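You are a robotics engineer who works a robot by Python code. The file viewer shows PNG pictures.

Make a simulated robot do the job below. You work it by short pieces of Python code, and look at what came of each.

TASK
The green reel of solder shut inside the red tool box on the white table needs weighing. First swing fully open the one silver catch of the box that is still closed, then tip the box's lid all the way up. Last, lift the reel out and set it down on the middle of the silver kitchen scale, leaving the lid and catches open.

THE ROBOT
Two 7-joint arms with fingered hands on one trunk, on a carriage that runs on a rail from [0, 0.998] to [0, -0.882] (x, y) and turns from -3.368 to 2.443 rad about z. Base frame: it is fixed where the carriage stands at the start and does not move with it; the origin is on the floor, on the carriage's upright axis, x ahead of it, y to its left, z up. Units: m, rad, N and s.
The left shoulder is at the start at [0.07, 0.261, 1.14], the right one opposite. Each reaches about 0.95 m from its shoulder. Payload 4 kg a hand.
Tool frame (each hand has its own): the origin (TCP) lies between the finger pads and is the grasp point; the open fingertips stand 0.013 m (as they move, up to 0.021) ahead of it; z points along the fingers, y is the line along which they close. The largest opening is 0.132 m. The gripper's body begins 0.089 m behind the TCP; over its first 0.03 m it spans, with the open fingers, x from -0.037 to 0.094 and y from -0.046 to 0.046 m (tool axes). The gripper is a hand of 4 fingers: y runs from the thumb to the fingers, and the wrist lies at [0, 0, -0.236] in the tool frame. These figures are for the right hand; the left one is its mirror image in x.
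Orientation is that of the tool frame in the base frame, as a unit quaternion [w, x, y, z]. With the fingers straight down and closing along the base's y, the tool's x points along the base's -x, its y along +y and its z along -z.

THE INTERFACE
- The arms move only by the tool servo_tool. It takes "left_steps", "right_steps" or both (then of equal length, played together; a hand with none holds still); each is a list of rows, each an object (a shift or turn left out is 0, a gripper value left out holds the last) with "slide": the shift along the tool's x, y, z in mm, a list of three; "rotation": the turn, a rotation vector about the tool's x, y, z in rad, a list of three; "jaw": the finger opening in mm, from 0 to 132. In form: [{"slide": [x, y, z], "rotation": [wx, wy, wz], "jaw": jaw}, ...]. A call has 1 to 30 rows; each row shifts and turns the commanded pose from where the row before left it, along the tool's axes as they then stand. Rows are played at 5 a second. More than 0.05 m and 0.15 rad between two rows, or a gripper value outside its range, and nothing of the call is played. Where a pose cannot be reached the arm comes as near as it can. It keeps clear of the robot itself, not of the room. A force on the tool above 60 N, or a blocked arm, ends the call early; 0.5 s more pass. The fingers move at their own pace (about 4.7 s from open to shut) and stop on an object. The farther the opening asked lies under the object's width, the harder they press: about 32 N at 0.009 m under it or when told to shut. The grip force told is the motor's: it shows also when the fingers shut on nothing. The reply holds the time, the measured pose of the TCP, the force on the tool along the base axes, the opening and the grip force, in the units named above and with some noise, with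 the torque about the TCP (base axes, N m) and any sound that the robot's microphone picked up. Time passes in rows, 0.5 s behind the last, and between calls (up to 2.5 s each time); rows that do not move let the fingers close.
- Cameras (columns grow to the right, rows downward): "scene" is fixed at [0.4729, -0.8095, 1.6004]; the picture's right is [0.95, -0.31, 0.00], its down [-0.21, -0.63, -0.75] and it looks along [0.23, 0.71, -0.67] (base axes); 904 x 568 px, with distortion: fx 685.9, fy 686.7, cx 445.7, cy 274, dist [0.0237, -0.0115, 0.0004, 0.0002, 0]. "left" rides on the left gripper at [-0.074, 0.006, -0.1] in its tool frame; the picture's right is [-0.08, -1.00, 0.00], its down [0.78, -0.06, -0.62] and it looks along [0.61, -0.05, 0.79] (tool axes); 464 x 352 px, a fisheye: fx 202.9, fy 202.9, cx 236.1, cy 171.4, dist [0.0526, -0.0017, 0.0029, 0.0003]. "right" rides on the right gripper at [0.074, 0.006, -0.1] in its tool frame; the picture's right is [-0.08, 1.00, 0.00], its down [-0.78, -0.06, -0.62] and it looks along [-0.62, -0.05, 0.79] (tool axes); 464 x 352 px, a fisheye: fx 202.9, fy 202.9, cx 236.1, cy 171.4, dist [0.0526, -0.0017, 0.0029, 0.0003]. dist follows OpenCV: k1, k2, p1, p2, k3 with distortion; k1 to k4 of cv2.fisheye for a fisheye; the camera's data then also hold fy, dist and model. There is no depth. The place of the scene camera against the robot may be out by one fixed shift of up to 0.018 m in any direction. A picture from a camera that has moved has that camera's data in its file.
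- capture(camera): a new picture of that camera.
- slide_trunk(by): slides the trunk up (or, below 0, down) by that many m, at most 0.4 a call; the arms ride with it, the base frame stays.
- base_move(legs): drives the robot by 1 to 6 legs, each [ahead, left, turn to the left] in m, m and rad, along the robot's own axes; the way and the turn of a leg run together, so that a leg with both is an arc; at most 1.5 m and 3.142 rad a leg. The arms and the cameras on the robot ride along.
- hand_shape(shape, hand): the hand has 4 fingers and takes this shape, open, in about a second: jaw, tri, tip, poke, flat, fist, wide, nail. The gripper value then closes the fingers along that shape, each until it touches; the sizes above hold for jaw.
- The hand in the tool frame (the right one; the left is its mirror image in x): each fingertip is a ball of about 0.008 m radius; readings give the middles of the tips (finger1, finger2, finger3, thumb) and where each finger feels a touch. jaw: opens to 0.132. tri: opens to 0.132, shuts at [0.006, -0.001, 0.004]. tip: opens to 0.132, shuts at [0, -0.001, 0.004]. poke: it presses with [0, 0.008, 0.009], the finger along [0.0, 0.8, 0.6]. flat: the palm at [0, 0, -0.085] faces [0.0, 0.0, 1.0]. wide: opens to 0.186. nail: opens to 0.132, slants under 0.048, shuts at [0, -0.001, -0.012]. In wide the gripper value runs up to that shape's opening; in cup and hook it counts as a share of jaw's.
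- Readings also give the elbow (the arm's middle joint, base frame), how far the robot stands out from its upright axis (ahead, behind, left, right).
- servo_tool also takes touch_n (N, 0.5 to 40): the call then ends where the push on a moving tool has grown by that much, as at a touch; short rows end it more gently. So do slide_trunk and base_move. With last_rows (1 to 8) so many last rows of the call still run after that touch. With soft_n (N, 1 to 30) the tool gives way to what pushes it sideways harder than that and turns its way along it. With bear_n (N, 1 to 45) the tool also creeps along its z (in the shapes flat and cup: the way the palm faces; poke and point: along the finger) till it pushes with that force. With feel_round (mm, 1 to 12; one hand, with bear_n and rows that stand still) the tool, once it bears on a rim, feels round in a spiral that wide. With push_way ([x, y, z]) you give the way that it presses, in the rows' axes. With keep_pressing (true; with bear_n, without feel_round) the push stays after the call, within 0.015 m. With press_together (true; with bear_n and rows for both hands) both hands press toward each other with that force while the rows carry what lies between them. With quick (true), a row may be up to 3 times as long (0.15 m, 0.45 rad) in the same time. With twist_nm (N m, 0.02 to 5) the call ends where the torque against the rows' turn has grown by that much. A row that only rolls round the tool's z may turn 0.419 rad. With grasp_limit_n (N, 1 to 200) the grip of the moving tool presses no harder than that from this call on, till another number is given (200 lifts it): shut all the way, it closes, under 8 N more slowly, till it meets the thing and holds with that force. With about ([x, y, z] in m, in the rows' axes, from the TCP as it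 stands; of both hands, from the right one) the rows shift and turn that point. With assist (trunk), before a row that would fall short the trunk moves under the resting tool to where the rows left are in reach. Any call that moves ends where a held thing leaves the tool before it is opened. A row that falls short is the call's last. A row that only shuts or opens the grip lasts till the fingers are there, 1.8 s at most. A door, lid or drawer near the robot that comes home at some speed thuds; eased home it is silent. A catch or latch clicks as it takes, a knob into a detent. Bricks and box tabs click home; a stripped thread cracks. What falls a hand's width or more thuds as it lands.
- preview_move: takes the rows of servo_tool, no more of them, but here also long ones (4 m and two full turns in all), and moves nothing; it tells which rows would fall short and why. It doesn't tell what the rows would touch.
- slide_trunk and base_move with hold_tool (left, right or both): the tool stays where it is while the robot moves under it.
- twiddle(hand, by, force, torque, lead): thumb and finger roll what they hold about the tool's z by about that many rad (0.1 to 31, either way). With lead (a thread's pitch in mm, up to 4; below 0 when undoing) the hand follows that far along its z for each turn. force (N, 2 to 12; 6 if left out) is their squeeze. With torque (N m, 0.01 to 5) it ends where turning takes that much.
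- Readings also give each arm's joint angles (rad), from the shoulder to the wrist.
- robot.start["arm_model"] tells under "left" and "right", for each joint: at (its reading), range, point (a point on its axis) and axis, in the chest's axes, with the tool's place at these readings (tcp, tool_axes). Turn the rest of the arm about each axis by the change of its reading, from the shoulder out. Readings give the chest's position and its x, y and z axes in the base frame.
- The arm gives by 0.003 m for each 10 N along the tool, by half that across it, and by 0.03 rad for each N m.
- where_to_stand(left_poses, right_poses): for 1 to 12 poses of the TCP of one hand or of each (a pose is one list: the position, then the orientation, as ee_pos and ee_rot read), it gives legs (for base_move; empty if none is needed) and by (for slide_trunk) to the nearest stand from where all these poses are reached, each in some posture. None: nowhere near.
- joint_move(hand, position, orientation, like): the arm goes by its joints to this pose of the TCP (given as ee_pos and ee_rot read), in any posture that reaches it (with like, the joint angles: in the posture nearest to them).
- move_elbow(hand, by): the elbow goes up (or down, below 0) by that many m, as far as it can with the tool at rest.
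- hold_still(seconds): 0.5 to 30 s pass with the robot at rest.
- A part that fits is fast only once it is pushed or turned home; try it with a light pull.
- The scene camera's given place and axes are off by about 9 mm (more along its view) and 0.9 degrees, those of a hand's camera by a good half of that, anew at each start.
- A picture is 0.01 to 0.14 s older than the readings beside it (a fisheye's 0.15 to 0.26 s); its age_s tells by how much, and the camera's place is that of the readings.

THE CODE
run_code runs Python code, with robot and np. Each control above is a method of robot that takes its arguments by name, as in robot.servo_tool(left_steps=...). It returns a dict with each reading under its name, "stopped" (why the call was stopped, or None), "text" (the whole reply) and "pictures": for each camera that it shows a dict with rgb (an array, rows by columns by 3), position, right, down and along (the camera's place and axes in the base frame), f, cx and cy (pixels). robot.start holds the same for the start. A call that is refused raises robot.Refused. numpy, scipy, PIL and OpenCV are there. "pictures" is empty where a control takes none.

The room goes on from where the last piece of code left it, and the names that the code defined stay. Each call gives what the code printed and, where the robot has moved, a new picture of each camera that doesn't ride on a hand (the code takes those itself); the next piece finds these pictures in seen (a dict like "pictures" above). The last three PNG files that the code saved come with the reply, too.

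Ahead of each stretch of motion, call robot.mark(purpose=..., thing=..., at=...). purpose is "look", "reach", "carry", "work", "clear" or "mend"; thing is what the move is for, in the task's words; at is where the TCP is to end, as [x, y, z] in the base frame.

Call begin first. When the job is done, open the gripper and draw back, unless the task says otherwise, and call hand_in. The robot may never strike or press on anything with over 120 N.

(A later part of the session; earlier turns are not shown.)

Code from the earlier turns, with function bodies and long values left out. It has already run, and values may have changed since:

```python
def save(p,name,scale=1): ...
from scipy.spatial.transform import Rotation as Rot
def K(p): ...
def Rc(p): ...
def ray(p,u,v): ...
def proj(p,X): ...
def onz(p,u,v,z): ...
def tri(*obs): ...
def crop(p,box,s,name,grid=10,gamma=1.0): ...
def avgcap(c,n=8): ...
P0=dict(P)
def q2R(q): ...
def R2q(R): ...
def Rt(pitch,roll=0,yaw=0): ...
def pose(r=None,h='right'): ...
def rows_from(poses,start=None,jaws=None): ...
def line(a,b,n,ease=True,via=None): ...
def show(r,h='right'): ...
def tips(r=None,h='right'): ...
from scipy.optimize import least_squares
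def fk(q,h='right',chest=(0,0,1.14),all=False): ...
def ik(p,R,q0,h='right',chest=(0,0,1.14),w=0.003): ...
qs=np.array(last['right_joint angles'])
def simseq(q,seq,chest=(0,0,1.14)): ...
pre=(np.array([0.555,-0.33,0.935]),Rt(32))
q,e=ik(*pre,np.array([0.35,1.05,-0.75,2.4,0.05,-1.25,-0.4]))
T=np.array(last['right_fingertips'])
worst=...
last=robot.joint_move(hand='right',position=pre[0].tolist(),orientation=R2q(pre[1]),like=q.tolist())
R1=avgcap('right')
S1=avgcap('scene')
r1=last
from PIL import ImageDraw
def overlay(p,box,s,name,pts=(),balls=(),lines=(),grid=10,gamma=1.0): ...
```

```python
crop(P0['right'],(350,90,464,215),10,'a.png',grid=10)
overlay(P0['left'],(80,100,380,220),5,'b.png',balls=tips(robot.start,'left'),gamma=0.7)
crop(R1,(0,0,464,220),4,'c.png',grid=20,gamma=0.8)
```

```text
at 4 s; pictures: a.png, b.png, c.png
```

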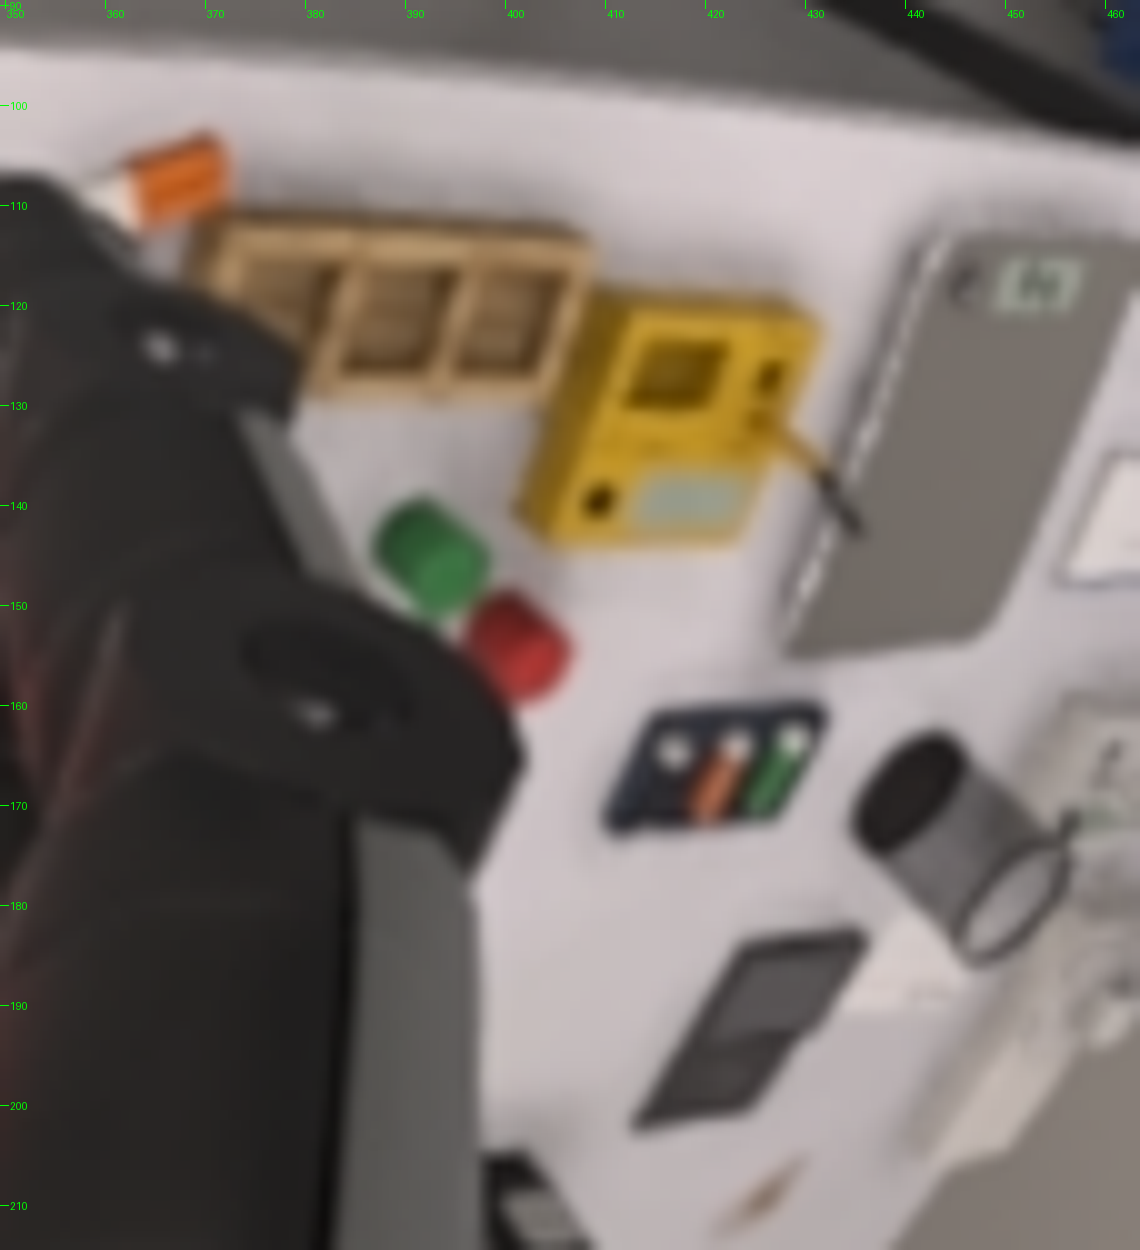

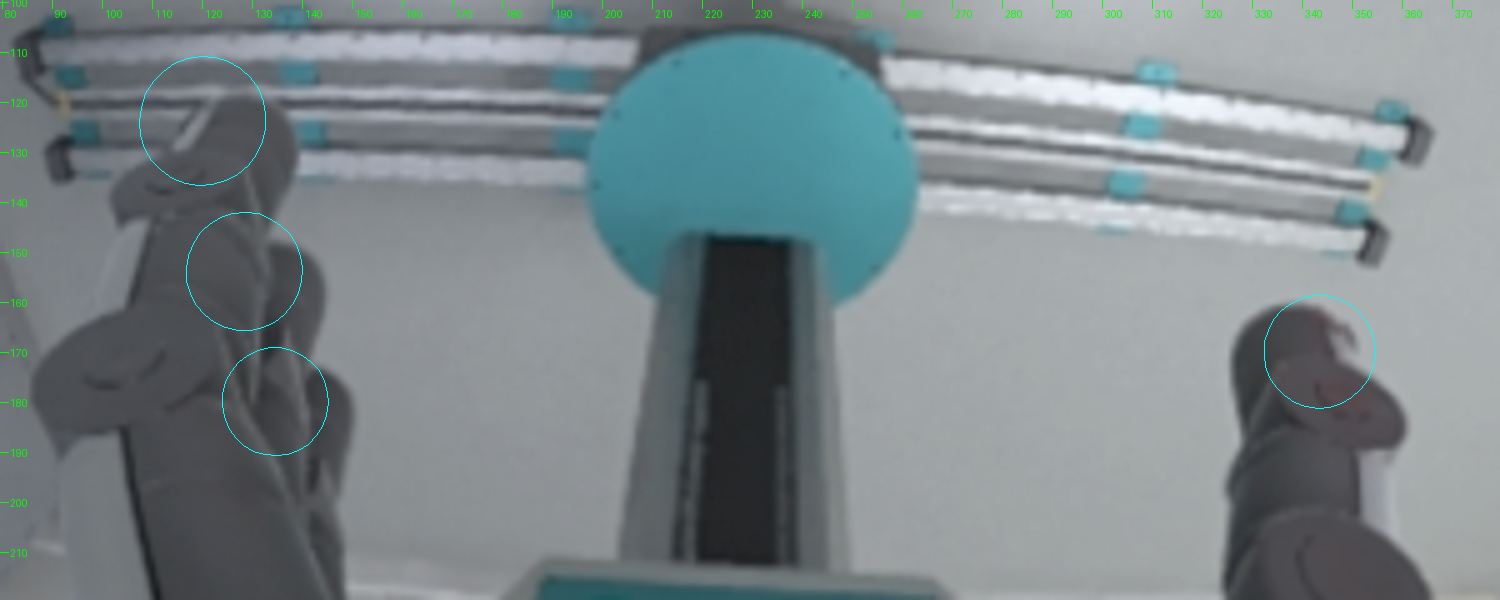

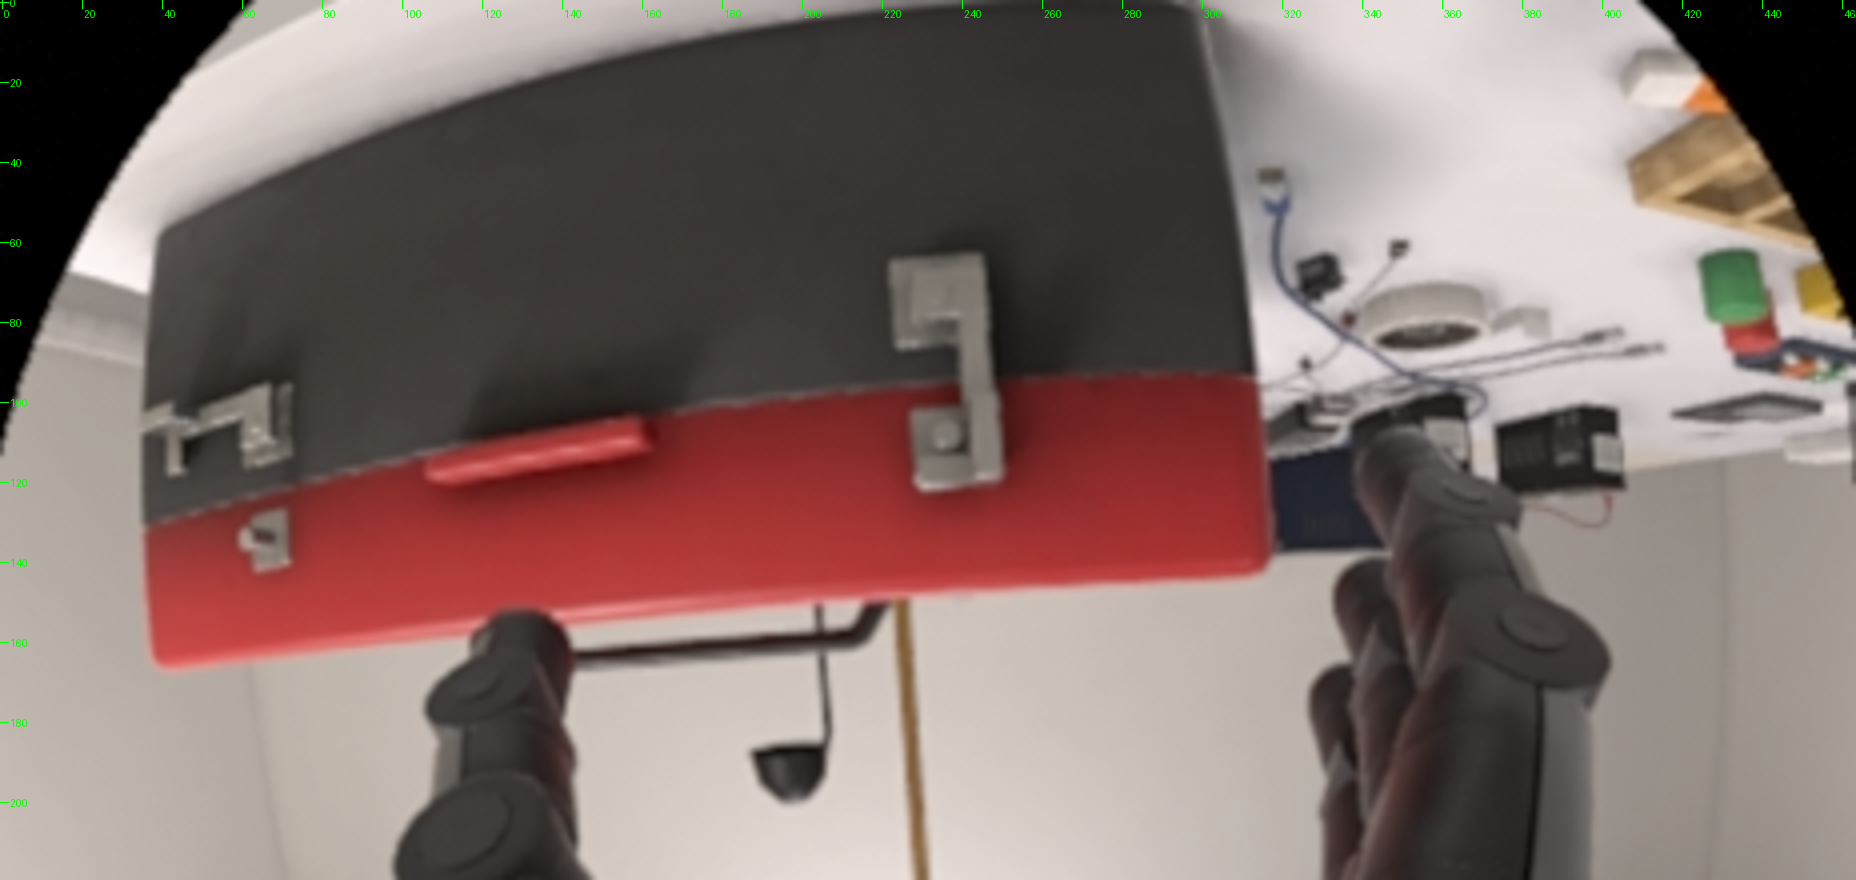

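```python
def corr(p,d):
    q=dict(p); R_=Rc(p); U,_,Vt=np.linalg.svd(R_); R_=U@Vt
    q['position']=np.array(p['position'])+R_@d[:3]
    R2=R_@Rot.from_rotvec(d[3:]).as_matrix(); q['right'],q['down'],q['along']=R2.T
    return q
views={'S':(S1,'scene'),'L':(P0['left'],'left'),'R0':(P0['right'],'right'),'R1':(R1,'right')}
pts={
'btn':{'S':(347.4,186),'L':(114.3,36.8),'R0':(445.8,117.8)},
'disp':{'S':(341.2,172.7),'L':(100.3,40),'R0':(453.4,118)},
'ysq':{'S':(381.5,212.8),'L':(150,18.7),'R0':(426.3,127.2)},
'yknob':{'S':(419.8,229.9),'R0':(409.4,139.6)},
'eraser':{'S':(393,337.6),'L':(256.7,41),'R0':(367.8,107.9)},
'bat':{'S':(467,182.6),'R0':(416.7,164.5)},
'green':{'S':(447.6,253.7),'R0':(392.7,145.3),'R1':(432.8,71.3)},
'stain':{'S':(563,86.3),'R0':(425.5,209.4)},
'tcornL':{'S':(286.3,88.3),'L':(20.5,71.8)},
'tcornR':{'R0':(169.3,103),'L':(414.6,92.3)},
'pencil':{'S':(307.3,113.7),'L':(42,59)},
'trayc':{'S':(371.5,257.5),'L':(189.2,33.3),'R0':(409,113.7)},
'chip':{'S':(514.5,328.5),'R1':(349.2,61.4)},
'clip':{'S':(574,301.7),'R1':(336.5,79.2)},
'usb1':{'S':(522.5,229.8),'R1':(397.3,83.8)},
'pinL':{'S':(447.8,426.8),'R1':(236.2,107.7)},
'tabtop':{'S':(439.6,416.5),'R1':(246.7,119.6)},
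'tabbot':{'S':(439.8,425.8),'R1':(245.5,97.8)},
'pivot':{'S':(450.7,445),'R1':(233.5,72.5)},
'lipL':{'S':(469.8,485.5),'R1':(157.5,107.5),'R0':(269,127.3),'L':(386.2,69.7)},
'lipR':{'S':(490,537.5),'R1':(107,117),'R0':(242.3,128.3),'L':(401.8,75)},
'boxBR':{'R0':(192,118.7),'R1':(39.3,58.5)},
'seamR':{'R0':(183.7,135.8),'R1':(35.3,131)},
'seamL':{'R0':(324.7,127.5),'R1':(313.3,93.3),'S':(439,387),'L':(337.5,50)},
'pinR':{'R0':(212,133.5),'R1':(60.5,134)},
'sq':{'S':(779,408.7),'R0':(273.2,214.9)},
}
t1=tips(r1); tl=tips(robot.start,'left')
known=[('S',t1[0],(370.7,384.8),1.),('S',t1[1],(378.9,372.6),1.),('S',t1[2],(387.7,359.7),1.),('S',t1[3],(411.3,475),1.),('S',tips(robot.start)[3],(315,453),2.5),
('R1',t1[0],(350.3,119),1.5),('R1',t1[1],(344.5,150.7),1.5),('R1',t1[2],(337.4,176.5),1.5),('R1',t1[3],(129.2,164),1.5),
('L',tl[0],(126.5,131),2),('L',tl[1],(133,159.5),2),('L',tl[2],(139.8,183.5),2),('L',tl[3],(338,172.5),2)]
cams=['scene','left','right']
def BA(verbose=True):
    names=list(pts)
    X0=np.array([tri(*[(views[v][0],*uv) for v,uv in pts[n].items()])[0] for n in names])
    sig={'scene':np.r_[.012,.012,.016,[.012]*3],'left':np.r_[.004,.004,.005,[.007]*3],'right':np.r_[.004,.004,.005,[.007]*3]}
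    def f(x):
        D={c:x[6*i:6*i+6] for i,c in enumerate(cams)}; V={k:corr(p,D[c]) for k,(p,c) in views.items()}
        X=x[18:].reshape(-1,3); r=[]
        for n,Xn in zip(names,X):
            for v,uv in pts[n].items(): r+=list((proj(V[v],Xn)[0]-uv)/0.6)
        for v,Xk,uv,s in known: r+=list((proj(V[v],Xk)[0]-uv)/s)
        for c in cams: r+=list(D[c]/sig[c])
        return np.array(r)
    s=least_squares(f,np.r_[np.zeros(18),X0.ravel()],loss='soft_l1',x_scale=0.01)
    D={c:s.x[6*i:6*i+6] for i,c in enumerate(cams)}; X=dict(zip(names,s.x[18:].reshape(-1,3)))
    V={k:corr(p,D[c]) for k,(p,c) in views.items()}
    if verbose:
        for c in cams: print(c,(D[c][:3]*1000).round(1),np.degrees(D[c][3:]).round(2))
        for n in names: print(n,X[n].round(4).tolist(),{v:(proj(V[v],X[n])[0]-uv).round(1).tolist() for v,uv in pts[n].items()})
        print([(v,(proj(V[v],Xk)[0]-uv).round(1).tolist()) for v,Xk,uv,s in known])
    return D,X,V
D,X,V=BA()
```

```text
scene [-6.  -1.1  1.6] [-0.49 -0.19 -0.13]
left [-0.4 -3.6 -7.6] [-0.4   0.13  0.04]
right [-0.9  1.8 -2.5] [-0.41  0.35  0.07]
btn [0.6377, 0.3881, 0.7683] {'S': [0.1, 0.1], 'L': [-0.0, 0.1], 'R0': [0.2, 0.2]}
disp [0.6348, 0.4405, 0.7691] {'S': [-0.2, -0.1], 'L': [-0.0, -0.1], 'R0': [-0.4, 0.1]}
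ysq [0.6801, 0.2609, 0.7803] {'S': [-0.0, 0.0], 'L': [-0.0, 0.1], 'R0': [-0.1, 0.1]}
yknob [0.7366, 0.186, 0.7806] {'S': [-0.0, -0.1], 'R0': [-0.2, -0.1]}
eraser [0.6214, -0.0467, 0.7585] {'S': [-0.1, -0.2], 'L': [0.0, -0.1], 'R0': [-0.4, -0.1]}
bat [0.8828, 0.3298, 0.7631] {'S': [0.0, 0.0], 'R0': [0.0, 0.0]}
green [0.7709, 0.1207, 0.7654] {'S': [-0.2, -0.3], 'R0': [-0.0, -0.3], 'R1': [-0.5, -0.1]}
stain [1.2664, 0.6706, 0.7577] {'S': [0.0, 0.0], 'R0': [0.0, 0.0]}
tcornL [0.5815, 0.8997, 0.7488] {'S': [0.0, 0.0], 'L': [-0.0, 0.0]}
tcornR [0.5784, -0.6971, 0.7485] {'R0': [0.1, -0.1], 'L': [0.2, -0.1]}
pencil [0.61, 0.7338, 0.7582] {'S': [0.0, 0.0], 'L': [-0.0, 0.1]}
trayc [0.6324, 0.1481, 0.7694] {'S': [0.1, 0.2], 'L': [-0.1, 0.2], 'R0': [0.2, 0.3]}
chip [0.8249, -0.0811, 0.7479] {'S': [0.0, 0.0], 'R1': [0.0, 0.0]}
clip [0.9487, -0.0545, 0.7489] {'S': [0.0, 0.1], 'R1': [0.1, 0.1]}
usb1 [0.9401, 0.1588, 0.7504] {'S': [0.2, 0.2], 'R1': [0.6, 0.2]}
pinL [0.6248, -0.3286, 0.8872] {'S': [0.0, 0.1], 'R1': [0.1, 0.1]}
tabtop [0.617, -0.3196, 0.9005] {'S': [-0.0, -0.1], 'R1': [-0.1, -0.0]}
tabbot [0.6173, -0.3191, 0.8799] {'S': [0.0, 0.1], 'R1': [0.1, 0.1]}
pivot [0.6284, -0.3293, 0.8493] {'S': [-0.0, -0.8], 'R1': [-0.4, -0.2]}
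lipL [0.6257, -0.4084, 0.8784] {'S': [0.1, 0.6], 'R1': [0.5, 0.4], 'R0': [-0.1, -0.6], 'L': [-0.3, -0.1]}
lipR [0.6262, -0.4739, 0.8782] {'S': [0.2, -0.0], 'R1': [-0.3, -0.0], 'R0': [1.1, 0.1], 'L': [-0.1, 0.2]}
boxBR [0.6416, -0.6339, 0.7503] {'R0': [0.2, 0.4], 'R1': [-0.2, -0.1]}
seamR [0.6405, -0.6347, 0.8691] {'R0': [0.5, 0.8], 'R1': [-0.4, -0.1]}
seamL [0.6387, -0.2466, 0.871] {'R0': [1.7, 0.3], 'R1': [-0.9, -0.8], 'S': [-0.3, -4.4], 'L': [0.5, 0.1]}
pinR [0.6282, -0.5557, 0.8862] {'R0': [-0.5, -0.6], 'R1': [0.3, 0.1]}
sq [1.1426, -0.3568, 0.7472] {'S': [-0.0, 0.0], 'R0': [0.0, 0.0]}
[('S', [0.1, 0.7]), ('S', [0.3, 1.0]), ('S', [0.1, 0.7]), ('S', [-0.4, -0.7]), ('S', [-0.2, -0.3]), ('R1', [1.4, 0.5]), ('R1', [-0.6, -0.4]), ('R1', [-0.2, 0.7]), ('R1', [0.5, 0.2]), ('L', [-0.8, -0.7]), ('L', [0.6, -1.0]), ('L', [-0.5, -0.7]), ('L', [0.4, 0.9])]
at 4 s; pictures: none, as the robot has not moved
```

```python
del pts['seamL']['S']
D,X,V=BA(False)
def onx(p,u,v,x):
    o,d=ray(p,u,v); return o+d*(x-o[0])/d[0]
np.set_printoptions(precision=4)
for n in ['pinL','tabtop','tabbot','pivot','lipL','lipR','seamL','seamR','pinR']: print(n,X[n])
A=V['R1']
for n,uv,x in [('plate bl',(221.5,64.2),.639),('plate tl',(223.3,86.8),.640),('plate br',(245,62.7),.639),('hub bl',(227.3,66.8),.630),('hub tl',(227.8,78.5),.630),('rivet',(233.5,72.3),.628),('tab in top',(243.3,119.3),.617),('tab out top',(250,119),.617),('tab in bot',(242,98),.617),('tab out bot',(249,97.6),.617),('beak tip',(228.5,118),.630),('seam',(200,99.5),.639),('lid top',(200,150),.643),('lip bot',(135,106.7),.627),('lip top',(135,115.8),.639),('lipLend',(159.5,107),.627),('lipRend',(105.5,117),.627)]:
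    print(n,onx(A,*uv,x))
print('open hook: tab tip',onx(A,35,104,.618),onx(A,42,101.5,.618),'hub',onx(A,63,106,.630))
Sx=V['S']
for uv in [(439,355),(580,319),(720,535),(524,568)]: print('lid top',onz(Sx,*uv,0.92))
for uv in [(333,138),(321,194.5),(194,203),(178,147.5)]: print('lid top R0',onz(V['R0'],*uv,0.92))
for uv in [(468.3,486),(478,482),(488.5,538),(499,535)]: print('lip',onz(Sx,*uv,0.878))
for uv in [(439,418),(451,415.8),(454.5,415)]: print('tab',onz(Sx,*uv,0.900))
```

```text
pinL [ 0.6248 -0.3286  0.8872]
tabtop [ 0.617  -0.3197  0.9005]
tabbot [ 0.6173 -0.3191  0.8798]
pivot [ 0.6285 -0.3293  0.8492]
lipL [ 0.6257 -0.4085  0.8783]
lipR [ 0.6261 -0.474   0.8782]
seamL [ 0.6383 -0.2457  0.8717]
seamR [ 0.6403 -0.6349  0.8691]
pinR [ 0.6281 -0.5559  0.8862]
plate bl [ 0.639  -0.3412  0.8345]
plate tl [ 0.64   -0.3409  0.8602]
plate br [ 0.639  -0.3162  0.835 ]
hub bl [ 0.63   -0.3348  0.842 ]
hub tl [ 0.63   -0.3351  0.8549]
rivet [ 0.628  -0.3288  0.8495]
tab in top [ 0.617  -0.3226  0.9001]
tab out top [ 0.617  -0.3165  0.9002]
tab in bot [ 0.617  -0.3224  0.8799]
tab out bot [ 0.617  -0.3159  0.8799]
beak tip [ 0.63   -0.337   0.8959]
seam [ 0.639  -0.3663  0.8719]
lid top [ 0.643  -0.3707  0.9254]
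lip bot [ 0.627  -0.4362  0.8726]
lip top [ 0.639  -0.4434  0.8799]
lipLend [ 0.627  -0.4073  0.8773]
lipRend [ 0.627  -0.4764  0.8777]
open hook: tab tip [ 0.618  -0.6016  0.8376] [ 0.618  -0.5844  0.838 ] hub [ 0.63   -0.5526  0.8493]
lid top [ 0.6412 -0.2411  0.92  ]
lid top [ 0.8448 -0.2389  0.92  ]
lid top [ 0.844  -0.5632  0.92  ]
lid top [ 0.6379 -0.5332  0.92  ]
lid top R0 [ 0.6429 -0.2467  0.92  ]
lid top R0 [ 0.8457 -0.2416  0.92  ]
lid top R0 [ 0.8469 -0.6422  0.92  ]
lid top R0 [ 0.643 -0.641  0.92 ]
lip [ 0.624  -0.4077  0.878 ]
lip [ 0.6366 -0.4064  0.878 ]
lip [ 0.6242 -0.4739  0.878 ]
lip [ 0.6364 -0.4743  0.878 ]
tab [ 0.6157 -0.3215  0.9   ]
tab [ 0.6307 -0.323   0.9   ]
tab [ 0.6352 -0.3232  0.9   ]
at 4 s; pictures: none, as the robot has not moved
```

```python
Rk=Rt(22,0,12)
th_guess=np.array([0.0005,-0.054,0.010])
tgt=np.array([0.600,-0.339,0.902])-Rk@th_guess
rows=rows_from(line(pose(),(tgt,Rk),7),jaws=90)
print(robot.preview_move(right_steps=rows)['text'])
robot.mark(purpose='reach',thing='closed silver catch of the tool box',at=tgt.tolist())
last=robot.servo_tool(right_steps=rows); show(last); print(tgt,tips())
R2=avgcap('right'); S2=avgcap('scene'); r2=last
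def box_edges(x0,x1,y0,y1,z0,z1):
    return [[(x0,y0,z0),(x1,y0,z0),(x1,y1,z0),(x0,y1,z0),(x0,y0,z0),(x0,y0,z1),(x1,y0,z1),(x1,y1,z1),(x0,y1,z1),(x0,y0,z1)],[(x1,y0,z0),(x1,y0,z1)],[(x1,y1,z0),(x1,y1,z1)],[(x0,y1,z0),(x0,y1,z1)]]
tabE=box_edges(.616,.631,-.3225,-.316,.88,.9)
overlay(corr(R2,D['right']),(90,40,260,210),6,'a.png',balls=tips(),pts=[X['pinL'],X['pivot']],lines=tabE,gamma=0.7)
overlay(corr(S2,D['scene']),(385,350,485,470),8,'b.png',balls=tips(),pts=[X['pinL'],X['pivot']],lines=tabE,gamma=0.7)
```

```text
every row is in reach
right fingertips at the last pose, as now bent (base frame): [[0.561, -0.216, 0.884], [0.57, -0.214, 0.905], [0.578, -0.213, 0.926], [0.6, -0.36, 0.905]]
stopped: None t 5.7
  right_ee_pos [0.5815, -0.2871, 0.9074]
  right_ee_rot [0.556, -0.086, 0.825, 0.055]
  right_ft_force [-0.3, -0.3, 0.0]
  right_moment [0.01, 0.0, 0.0]
  right_width 0.0886
  right_gripper_force 0.0
  right_shape jaw
  right_fingertips [[0.0231, 0.0534, 0.0038], [-0.0001, 0.0532, 0.0056], [-0.0226, 0.0529, 0.0051], [-0.0002, -0.0548, 0.0032]]
  right_joint angles [0.222, 1.047, -0.724, 2.325, -0.124, -0.876, -0.415]
  right_elbow [0.1368, -0.5736, 0.9447]
  right joints allow a turn about the tool's z of [3.316, -3.142]
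  robot x, y, heading [0.0018, 0.0048, -0.0]
  chest position [-0.0007, -0.0001, 1.1397]
[ 0.5799 -0.2881  0.9062] [[ 0.5656 -0.236   0.8843]
 [ 0.5758 -0.234   0.9051]
 [ 0.5837 -0.2325  0.9262]
 [ 0.5956 -0.3401  0.9067]]
at 6 s; pictures: scene, a.png, b.png
```

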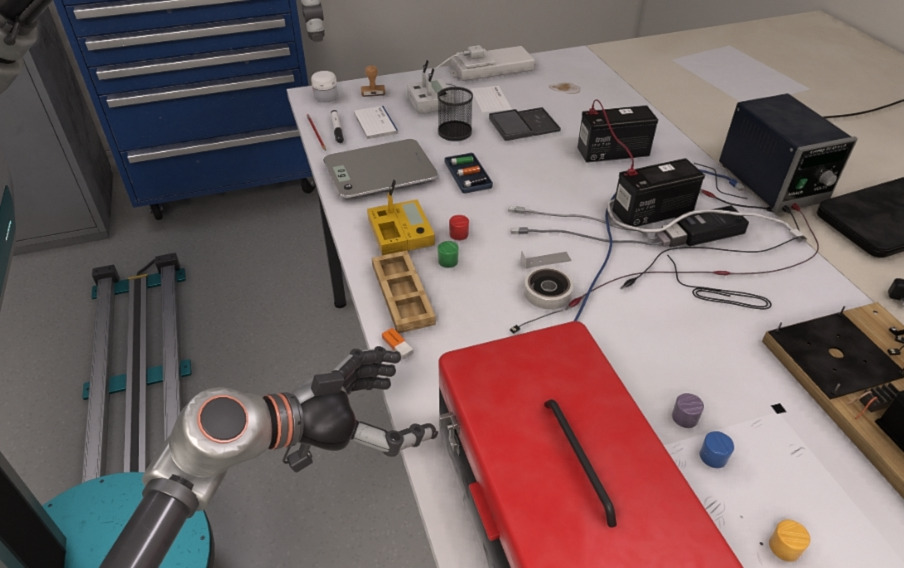

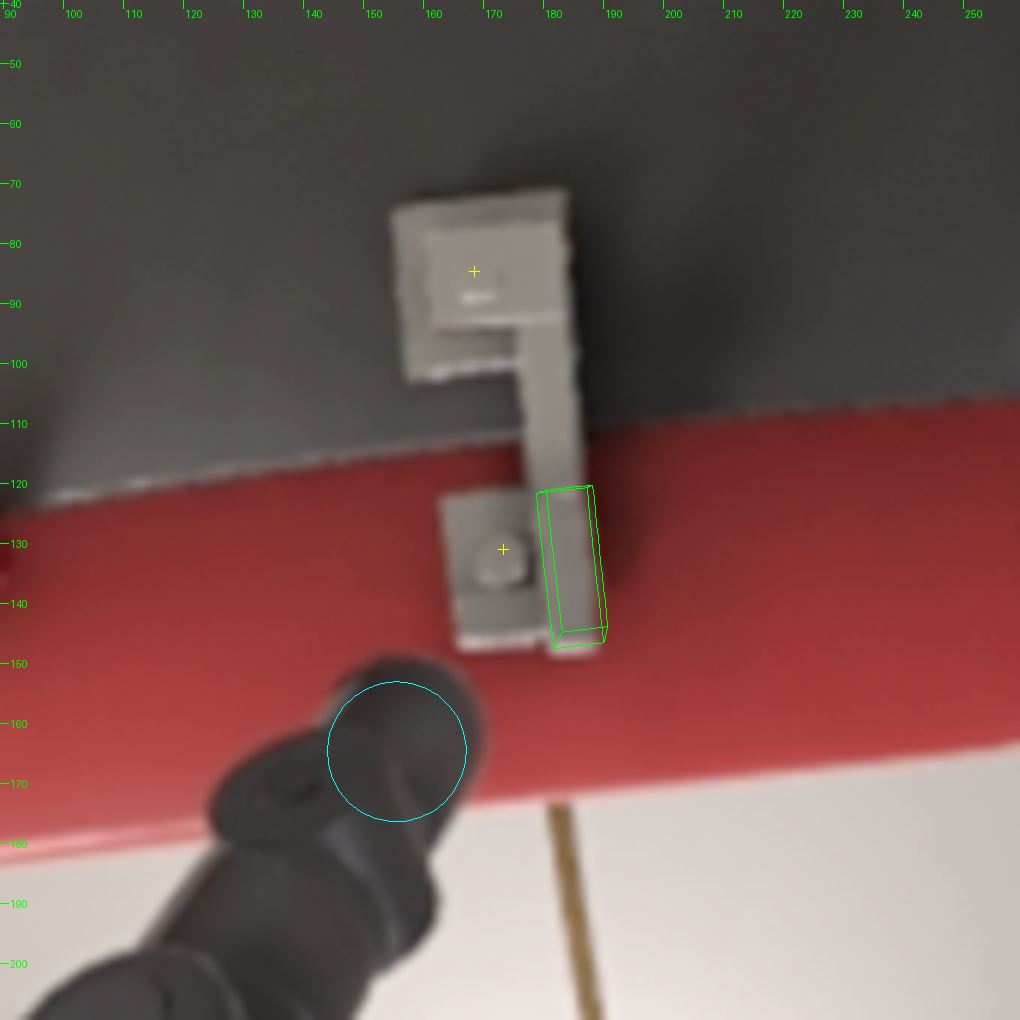

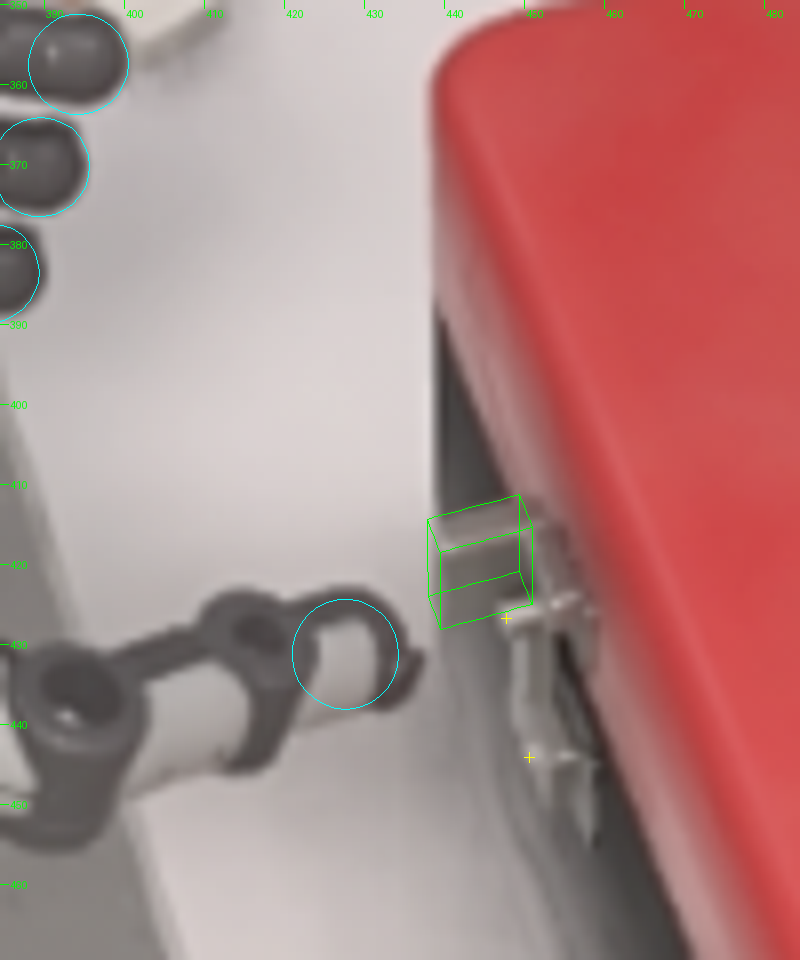

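```python
p0,R0_=pose(); th=np.array(last['right_fingertips'][3])
def hookpt(deg,u,v,x):
    a=np.radians(deg); return np.array([x,-0.329+u*np.sin(a)+v*np.cos(a),0.849+u*np.cos(a)-v*np.sin(a)])
T_=[np.array([0.603,-0.3395,0.9035]),np.array([0.610,-0.338,0.9005]),np.array([0.6148,-0.335,0.8988])]
for a in np.linspace(2,83,15):
    s=np.clip((a-10)/40,0,1); T_.append(hookpt(a,0.049-0.005*s,-0.003,0.6153+0.0017*s))
for a in np.linspace(85,101,10): T_.append(hookpt(a,0.044,-0.003,0.617))
rows=rows_from([(t-R0_@th,R0_) for t in T_])
print(robot.preview_move(right_steps=rows)['text'])
robot.mark(purpose='work',thing='closed silver catch of the tool box',at=(hookpt(90,.044,-.003,.617)-R0_@th).tolist())
last=robot.servo_tool(right_steps=rows,touch_n=6); print(last['text']); print(tips())
R3=avgcap('right'); S3=avgcap('scene'); r3=last
overlay(corr(R3,D['right']),(40,70,260,260),5,'a.png',balls=tips(),pts=[X['pinL'],X['pivot']],gamma=0.7)
overlay(corr(S3,D['scene']),(385,350,485,470),8,'b.png',balls=tips(),pts=[X['pinL'],X['pivot']],gamma=0.7)
```

```text
every row is in reach
right fingertips at the last pose, as now bent (base frame): [[0.587, -0.181, 0.821], [0.595, -0.179, 0.842], [0.603, -0.178, 0.863], [0.616, -0.285, 0.843]]
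t: 11.3
left_ee_pos: [0.5583, 0.0095, 1.294]
left_ee_rot: [0.001, 0.0, 1.0, 0.0]
left_ft_force: [0.2, -0.1, 0.2]
left_moment: [0.01, 0.02, -0.04]
left_width: 0.1319
left_gripper_force: 0.2
left_shape: jaw
left_fingertips: [[-0.023, 0.0744, 0.0052], [-0.0006, 0.0736, 0.0053], [0.0221, 0.0742, 0.0049], [0.0002, -0.0752, 0.0035]]
left_joint angles: [2.269, -0.012, -1.775, 0.621, -0.977, 2.011, -0.874]
left_elbow: [0.3595, 0.2263, 1.3719]
right_ee_pos: [0.6019, -0.2307, 0.8541]
right_ee_rot: [0.558, -0.09, 0.823, 0.056]
right_ft_force: [0.0, 0.0, 1.0]
right_moment: [-0.03, -0.04, -0.02]
right_width: 0.091
right_gripper_force: 0.1
right_shape: jaw
right_fingertips: [[0.0231, 0.0534, 0.0038], [-0.0001, 0.0532, 0.0056], [-0.0226, 0.0529, 0.0051], [-0.0003, -0.0548, 0.0042]]
right_touch: [-, -, -, [0.0073, -0.0564, 0.0106]]
right_joint angles: [0.262, 0.824, -0.834, 2.176, -0.253, -0.894, -0.466]
right_elbow: [0.1586, -0.5168, 0.8866]
right joints allow a turn about the tool's z of: [2.793, -3.665]
trunk travel left (down, up): [-0.617, 0.323]
robot x, y, heading: [0.0018, 0.0048, -0.0]
stands out: [0.658, 0.219, 1.208, 1.092]
chest position: [-0.0011, -0.0, 1.1396]
chest axes: [[1.0, 0.0, 0.0004], [0.0, 1.0, -0.0001], [-0.0004, 0.0001, 1.0]]
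stopped in row 24 (right hand): the force on the tool changed by as much as was asked; the commanded pose now lies on the row's line, as far along as the tool got
[[ 0.5858 -0.1797  0.8308]
 [ 0.5958 -0.1776  0.8517]
 [ 0.6035 -0.1761  0.8728]
 [ 0.6174 -0.2834  0.8533]]
at 11 s; pictures: scene, a.png, b.png
```

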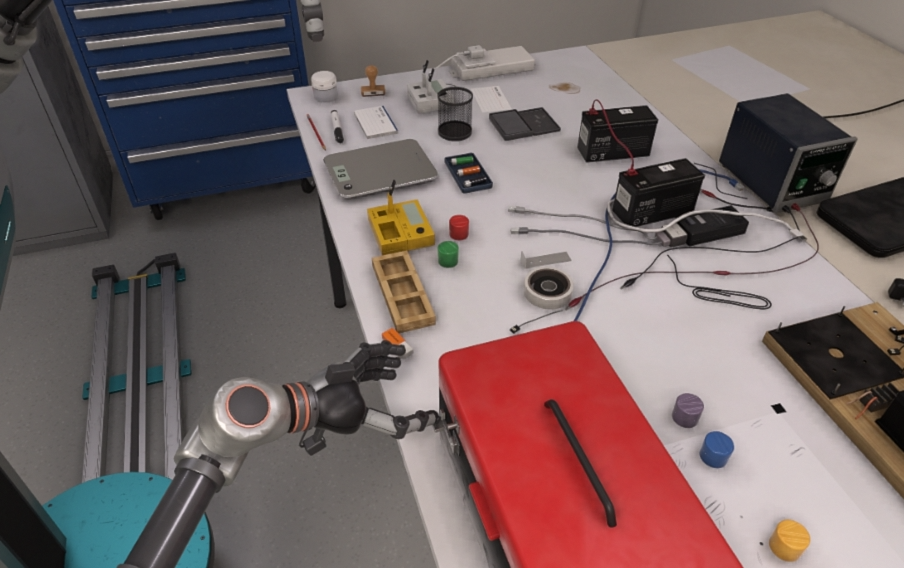

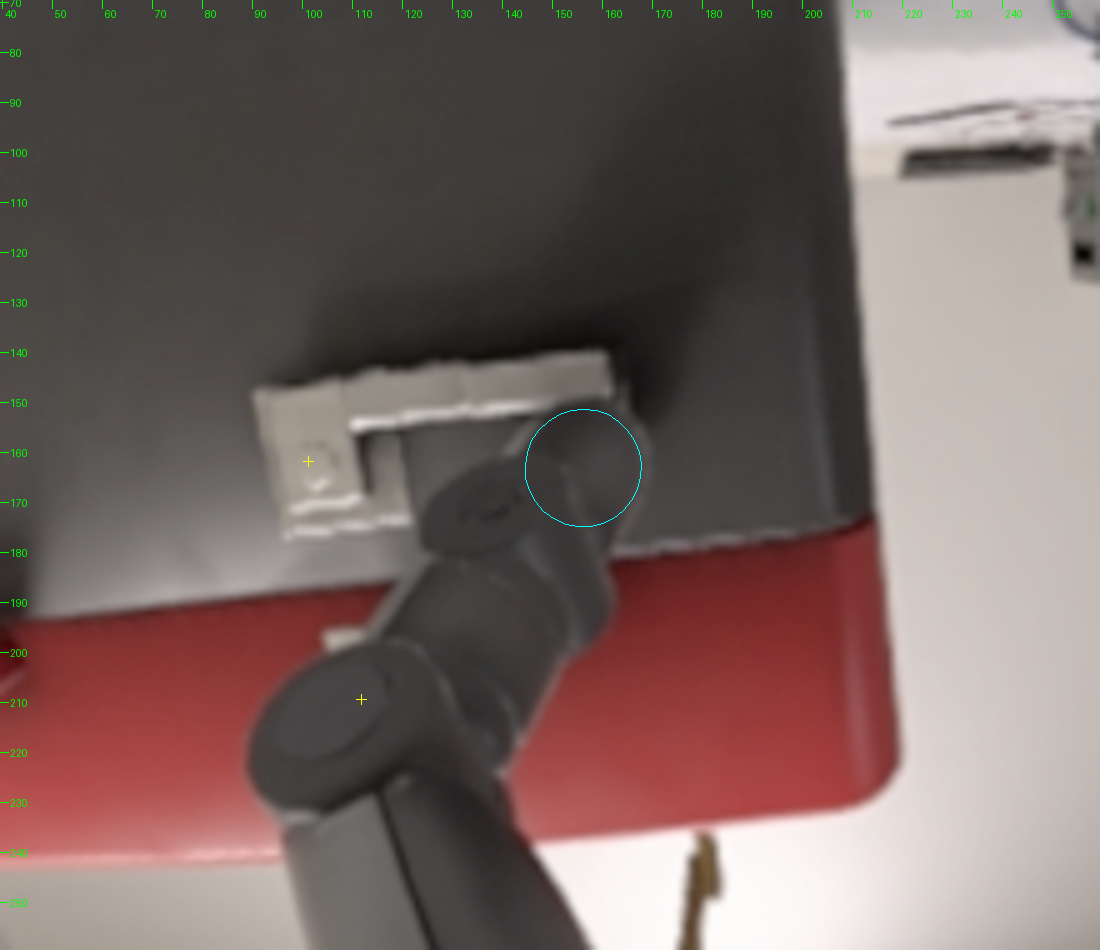

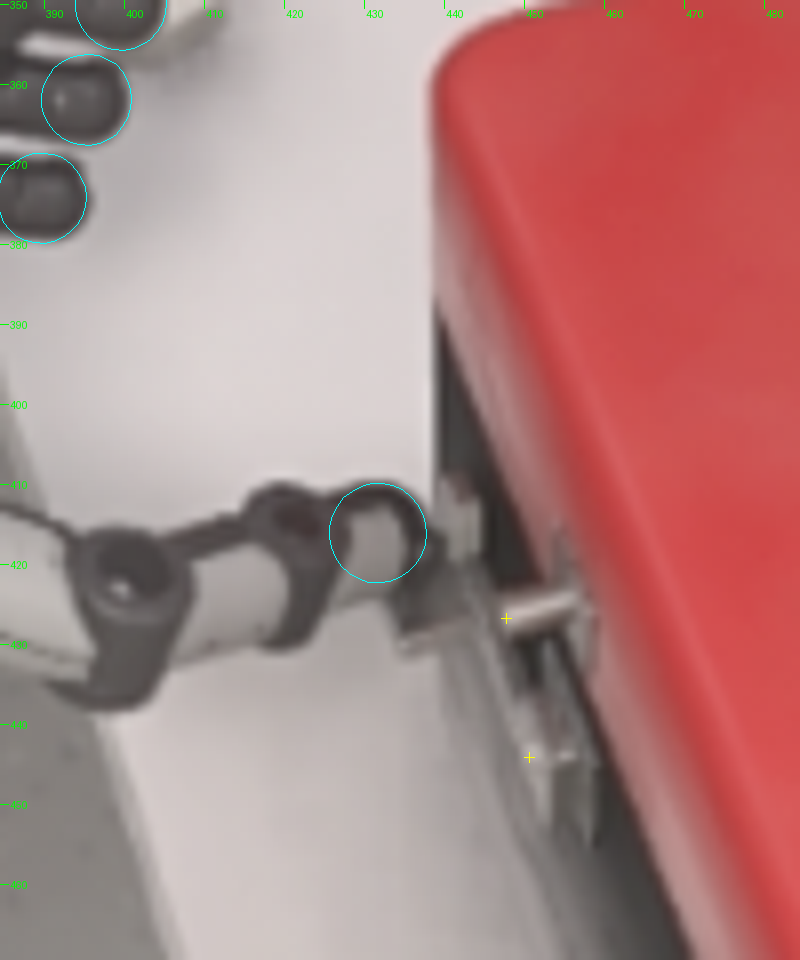

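```python
p0,R0_=pose()
Rl=Rt(0,90,0); stand=np.array([0.597,-0.440,0.877])
a=(p0+np.array([-0.006,0,0.003]),R0_); b=(p0+np.array([-0.016,-0.002,0.006]),R0_)
path=[a,b]+line(b,(stand,Rl),15,via=[0.545,-0.36,0.875])
jaws=[None,None]+[22]*15
for i,(p,R_) in enumerate(path):
    w=max(0.022,0.09-max(i-1,0)*0.0056)
    Tt=np.array([[.023,w/2+.008,.005],[-.023,w/2+.008,.005],[0,-w/2-.01,.004]]); print(i,(p+Tt@R_.T)[:,0],end=';')
rows=rows_from(path,jaws=jaws)
H=np.array([0.845,0,0.871])
def lid2w(x,z,deg,y=-0.44):
    a=np.radians(deg); dx,dz=x-H[0],z-H[2]
    return np.array([H[0]+dx*np.cos(a)+dz*np.sin(a),y,H[2]-dx*np.sin(a)+dz*np.cos(a)])
ext=[(lid2w(0.625,0.877,t),Rt(pp,90)) for t,pp in [(0,0),(20,10),(45,25),(70,45),(85,55),(95,50),(105,45),(112,38)]]
print(); print(robot.preview_move(right_steps=rows_from(path+ext))['text'])
```

```text
0 [0.581  0.5976 0.6111];1 [0.571  0.5876 0.6011];2 [0.5695 0.5859 0.5965];3 [0.5677 0.5838 0.5913];4 [0.566  0.5816 0.5861];5 [0.5647 0.5796 0.5812];6 [0.5641 0.5781 0.5772];7 [0.5645 0.5772 0.5745];8 [0.5658 0.5772 0.5731];9 [0.5683 0.5781 0.5733];10 [0.5718 0.5799 0.5751];11 [0.5762 0.5827 0.5781];12 [0.5814 0.5862 0.5823];13 [0.5869 0.5902 0.5871];14 [0.5925 0.5945 0.5921];15 [0.5977 0.5985 0.5969];16 [0.602 0.602 0.601];
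every row is in reach
right fingertips at the last pose, as now bent (base frame): [[0.971, -0.42, 1.108], [0.971, -0.443, 1.108], [0.971, -0.466, 1.108], [0.903, -0.443, 1.024]]
at 11 s; pictures: scene
```

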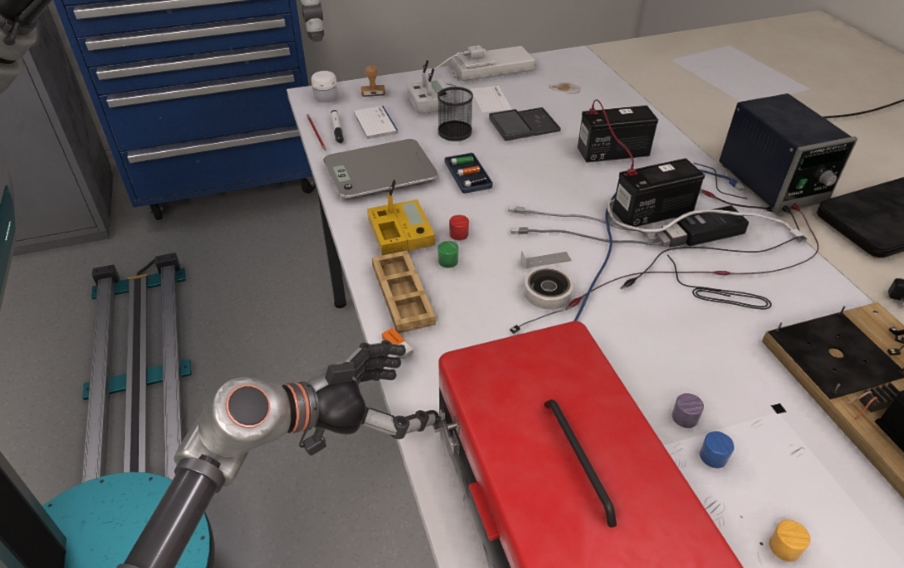

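```python
path=[a,b]+line(b,(stand,Rl),15,via=[0.56,-0.36,0.875])
rows=rows_from(path,jaws=jaws)
robot.mark(purpose='reach',thing="tool box's lid",at=stand.tolist())
last=robot.servo_tool(right_steps=rows); show(last); print(tips())
R4=avgcap('right'); S4=avgcap('scene'); r4=last
lipE=box_edges(.624,.638,-.476,-.407,.8725,.880)
overlay(corr(R4,D['right']),(120,0,380,260),4,'a.png',balls=tips(),lines=lipE,gamma=0.7)
overlay(corr(S4,D['scene']),(390,395,520,565),6,'b.png',balls=tips(),lines=lipE,gamma=0.7)
```

```text
stopped: None t 15.0
  right_ee_pos [0.5954, -0.4414, 0.875]
  right_ee_rot [0.498, 0.503, 0.498, 0.501]
  right_ft_force [-0.6, 0.6, 0.2]
  right_moment [-0.01, -0.05, -0.02]
  right_width 0.0214
  right_gripper_force 0.1
  right_shape jaw
  right_fingertips [[0.0228, 0.0193, 0.0044], [0.0007, 0.0193, 0.0045], [-0.0224, 0.019, 0.0045], [0.0002, -0.0202, 0.0035]]
  right_joint angles [-0.201, 0.386, 0.075, 2.032, -0.012, -0.279, 0.412]
  right_elbow [0.0323, -0.4042, 0.7946]
  right joints allow a turn about the tool's z of [2.793, -5.411]
  robot x, y, heading [0.0018, 0.0048, -0.0]
  chest position [-0.0007, -0.0001, 1.1397]
[[ 0.5999 -0.4188  0.8945]
 [ 0.5999 -0.4409  0.8943]
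 [ 0.5999 -0.464   0.8938]
 [ 0.5989 -0.441   0.8548]]
at 15 s; pictures: scene, a.png, b.png
```

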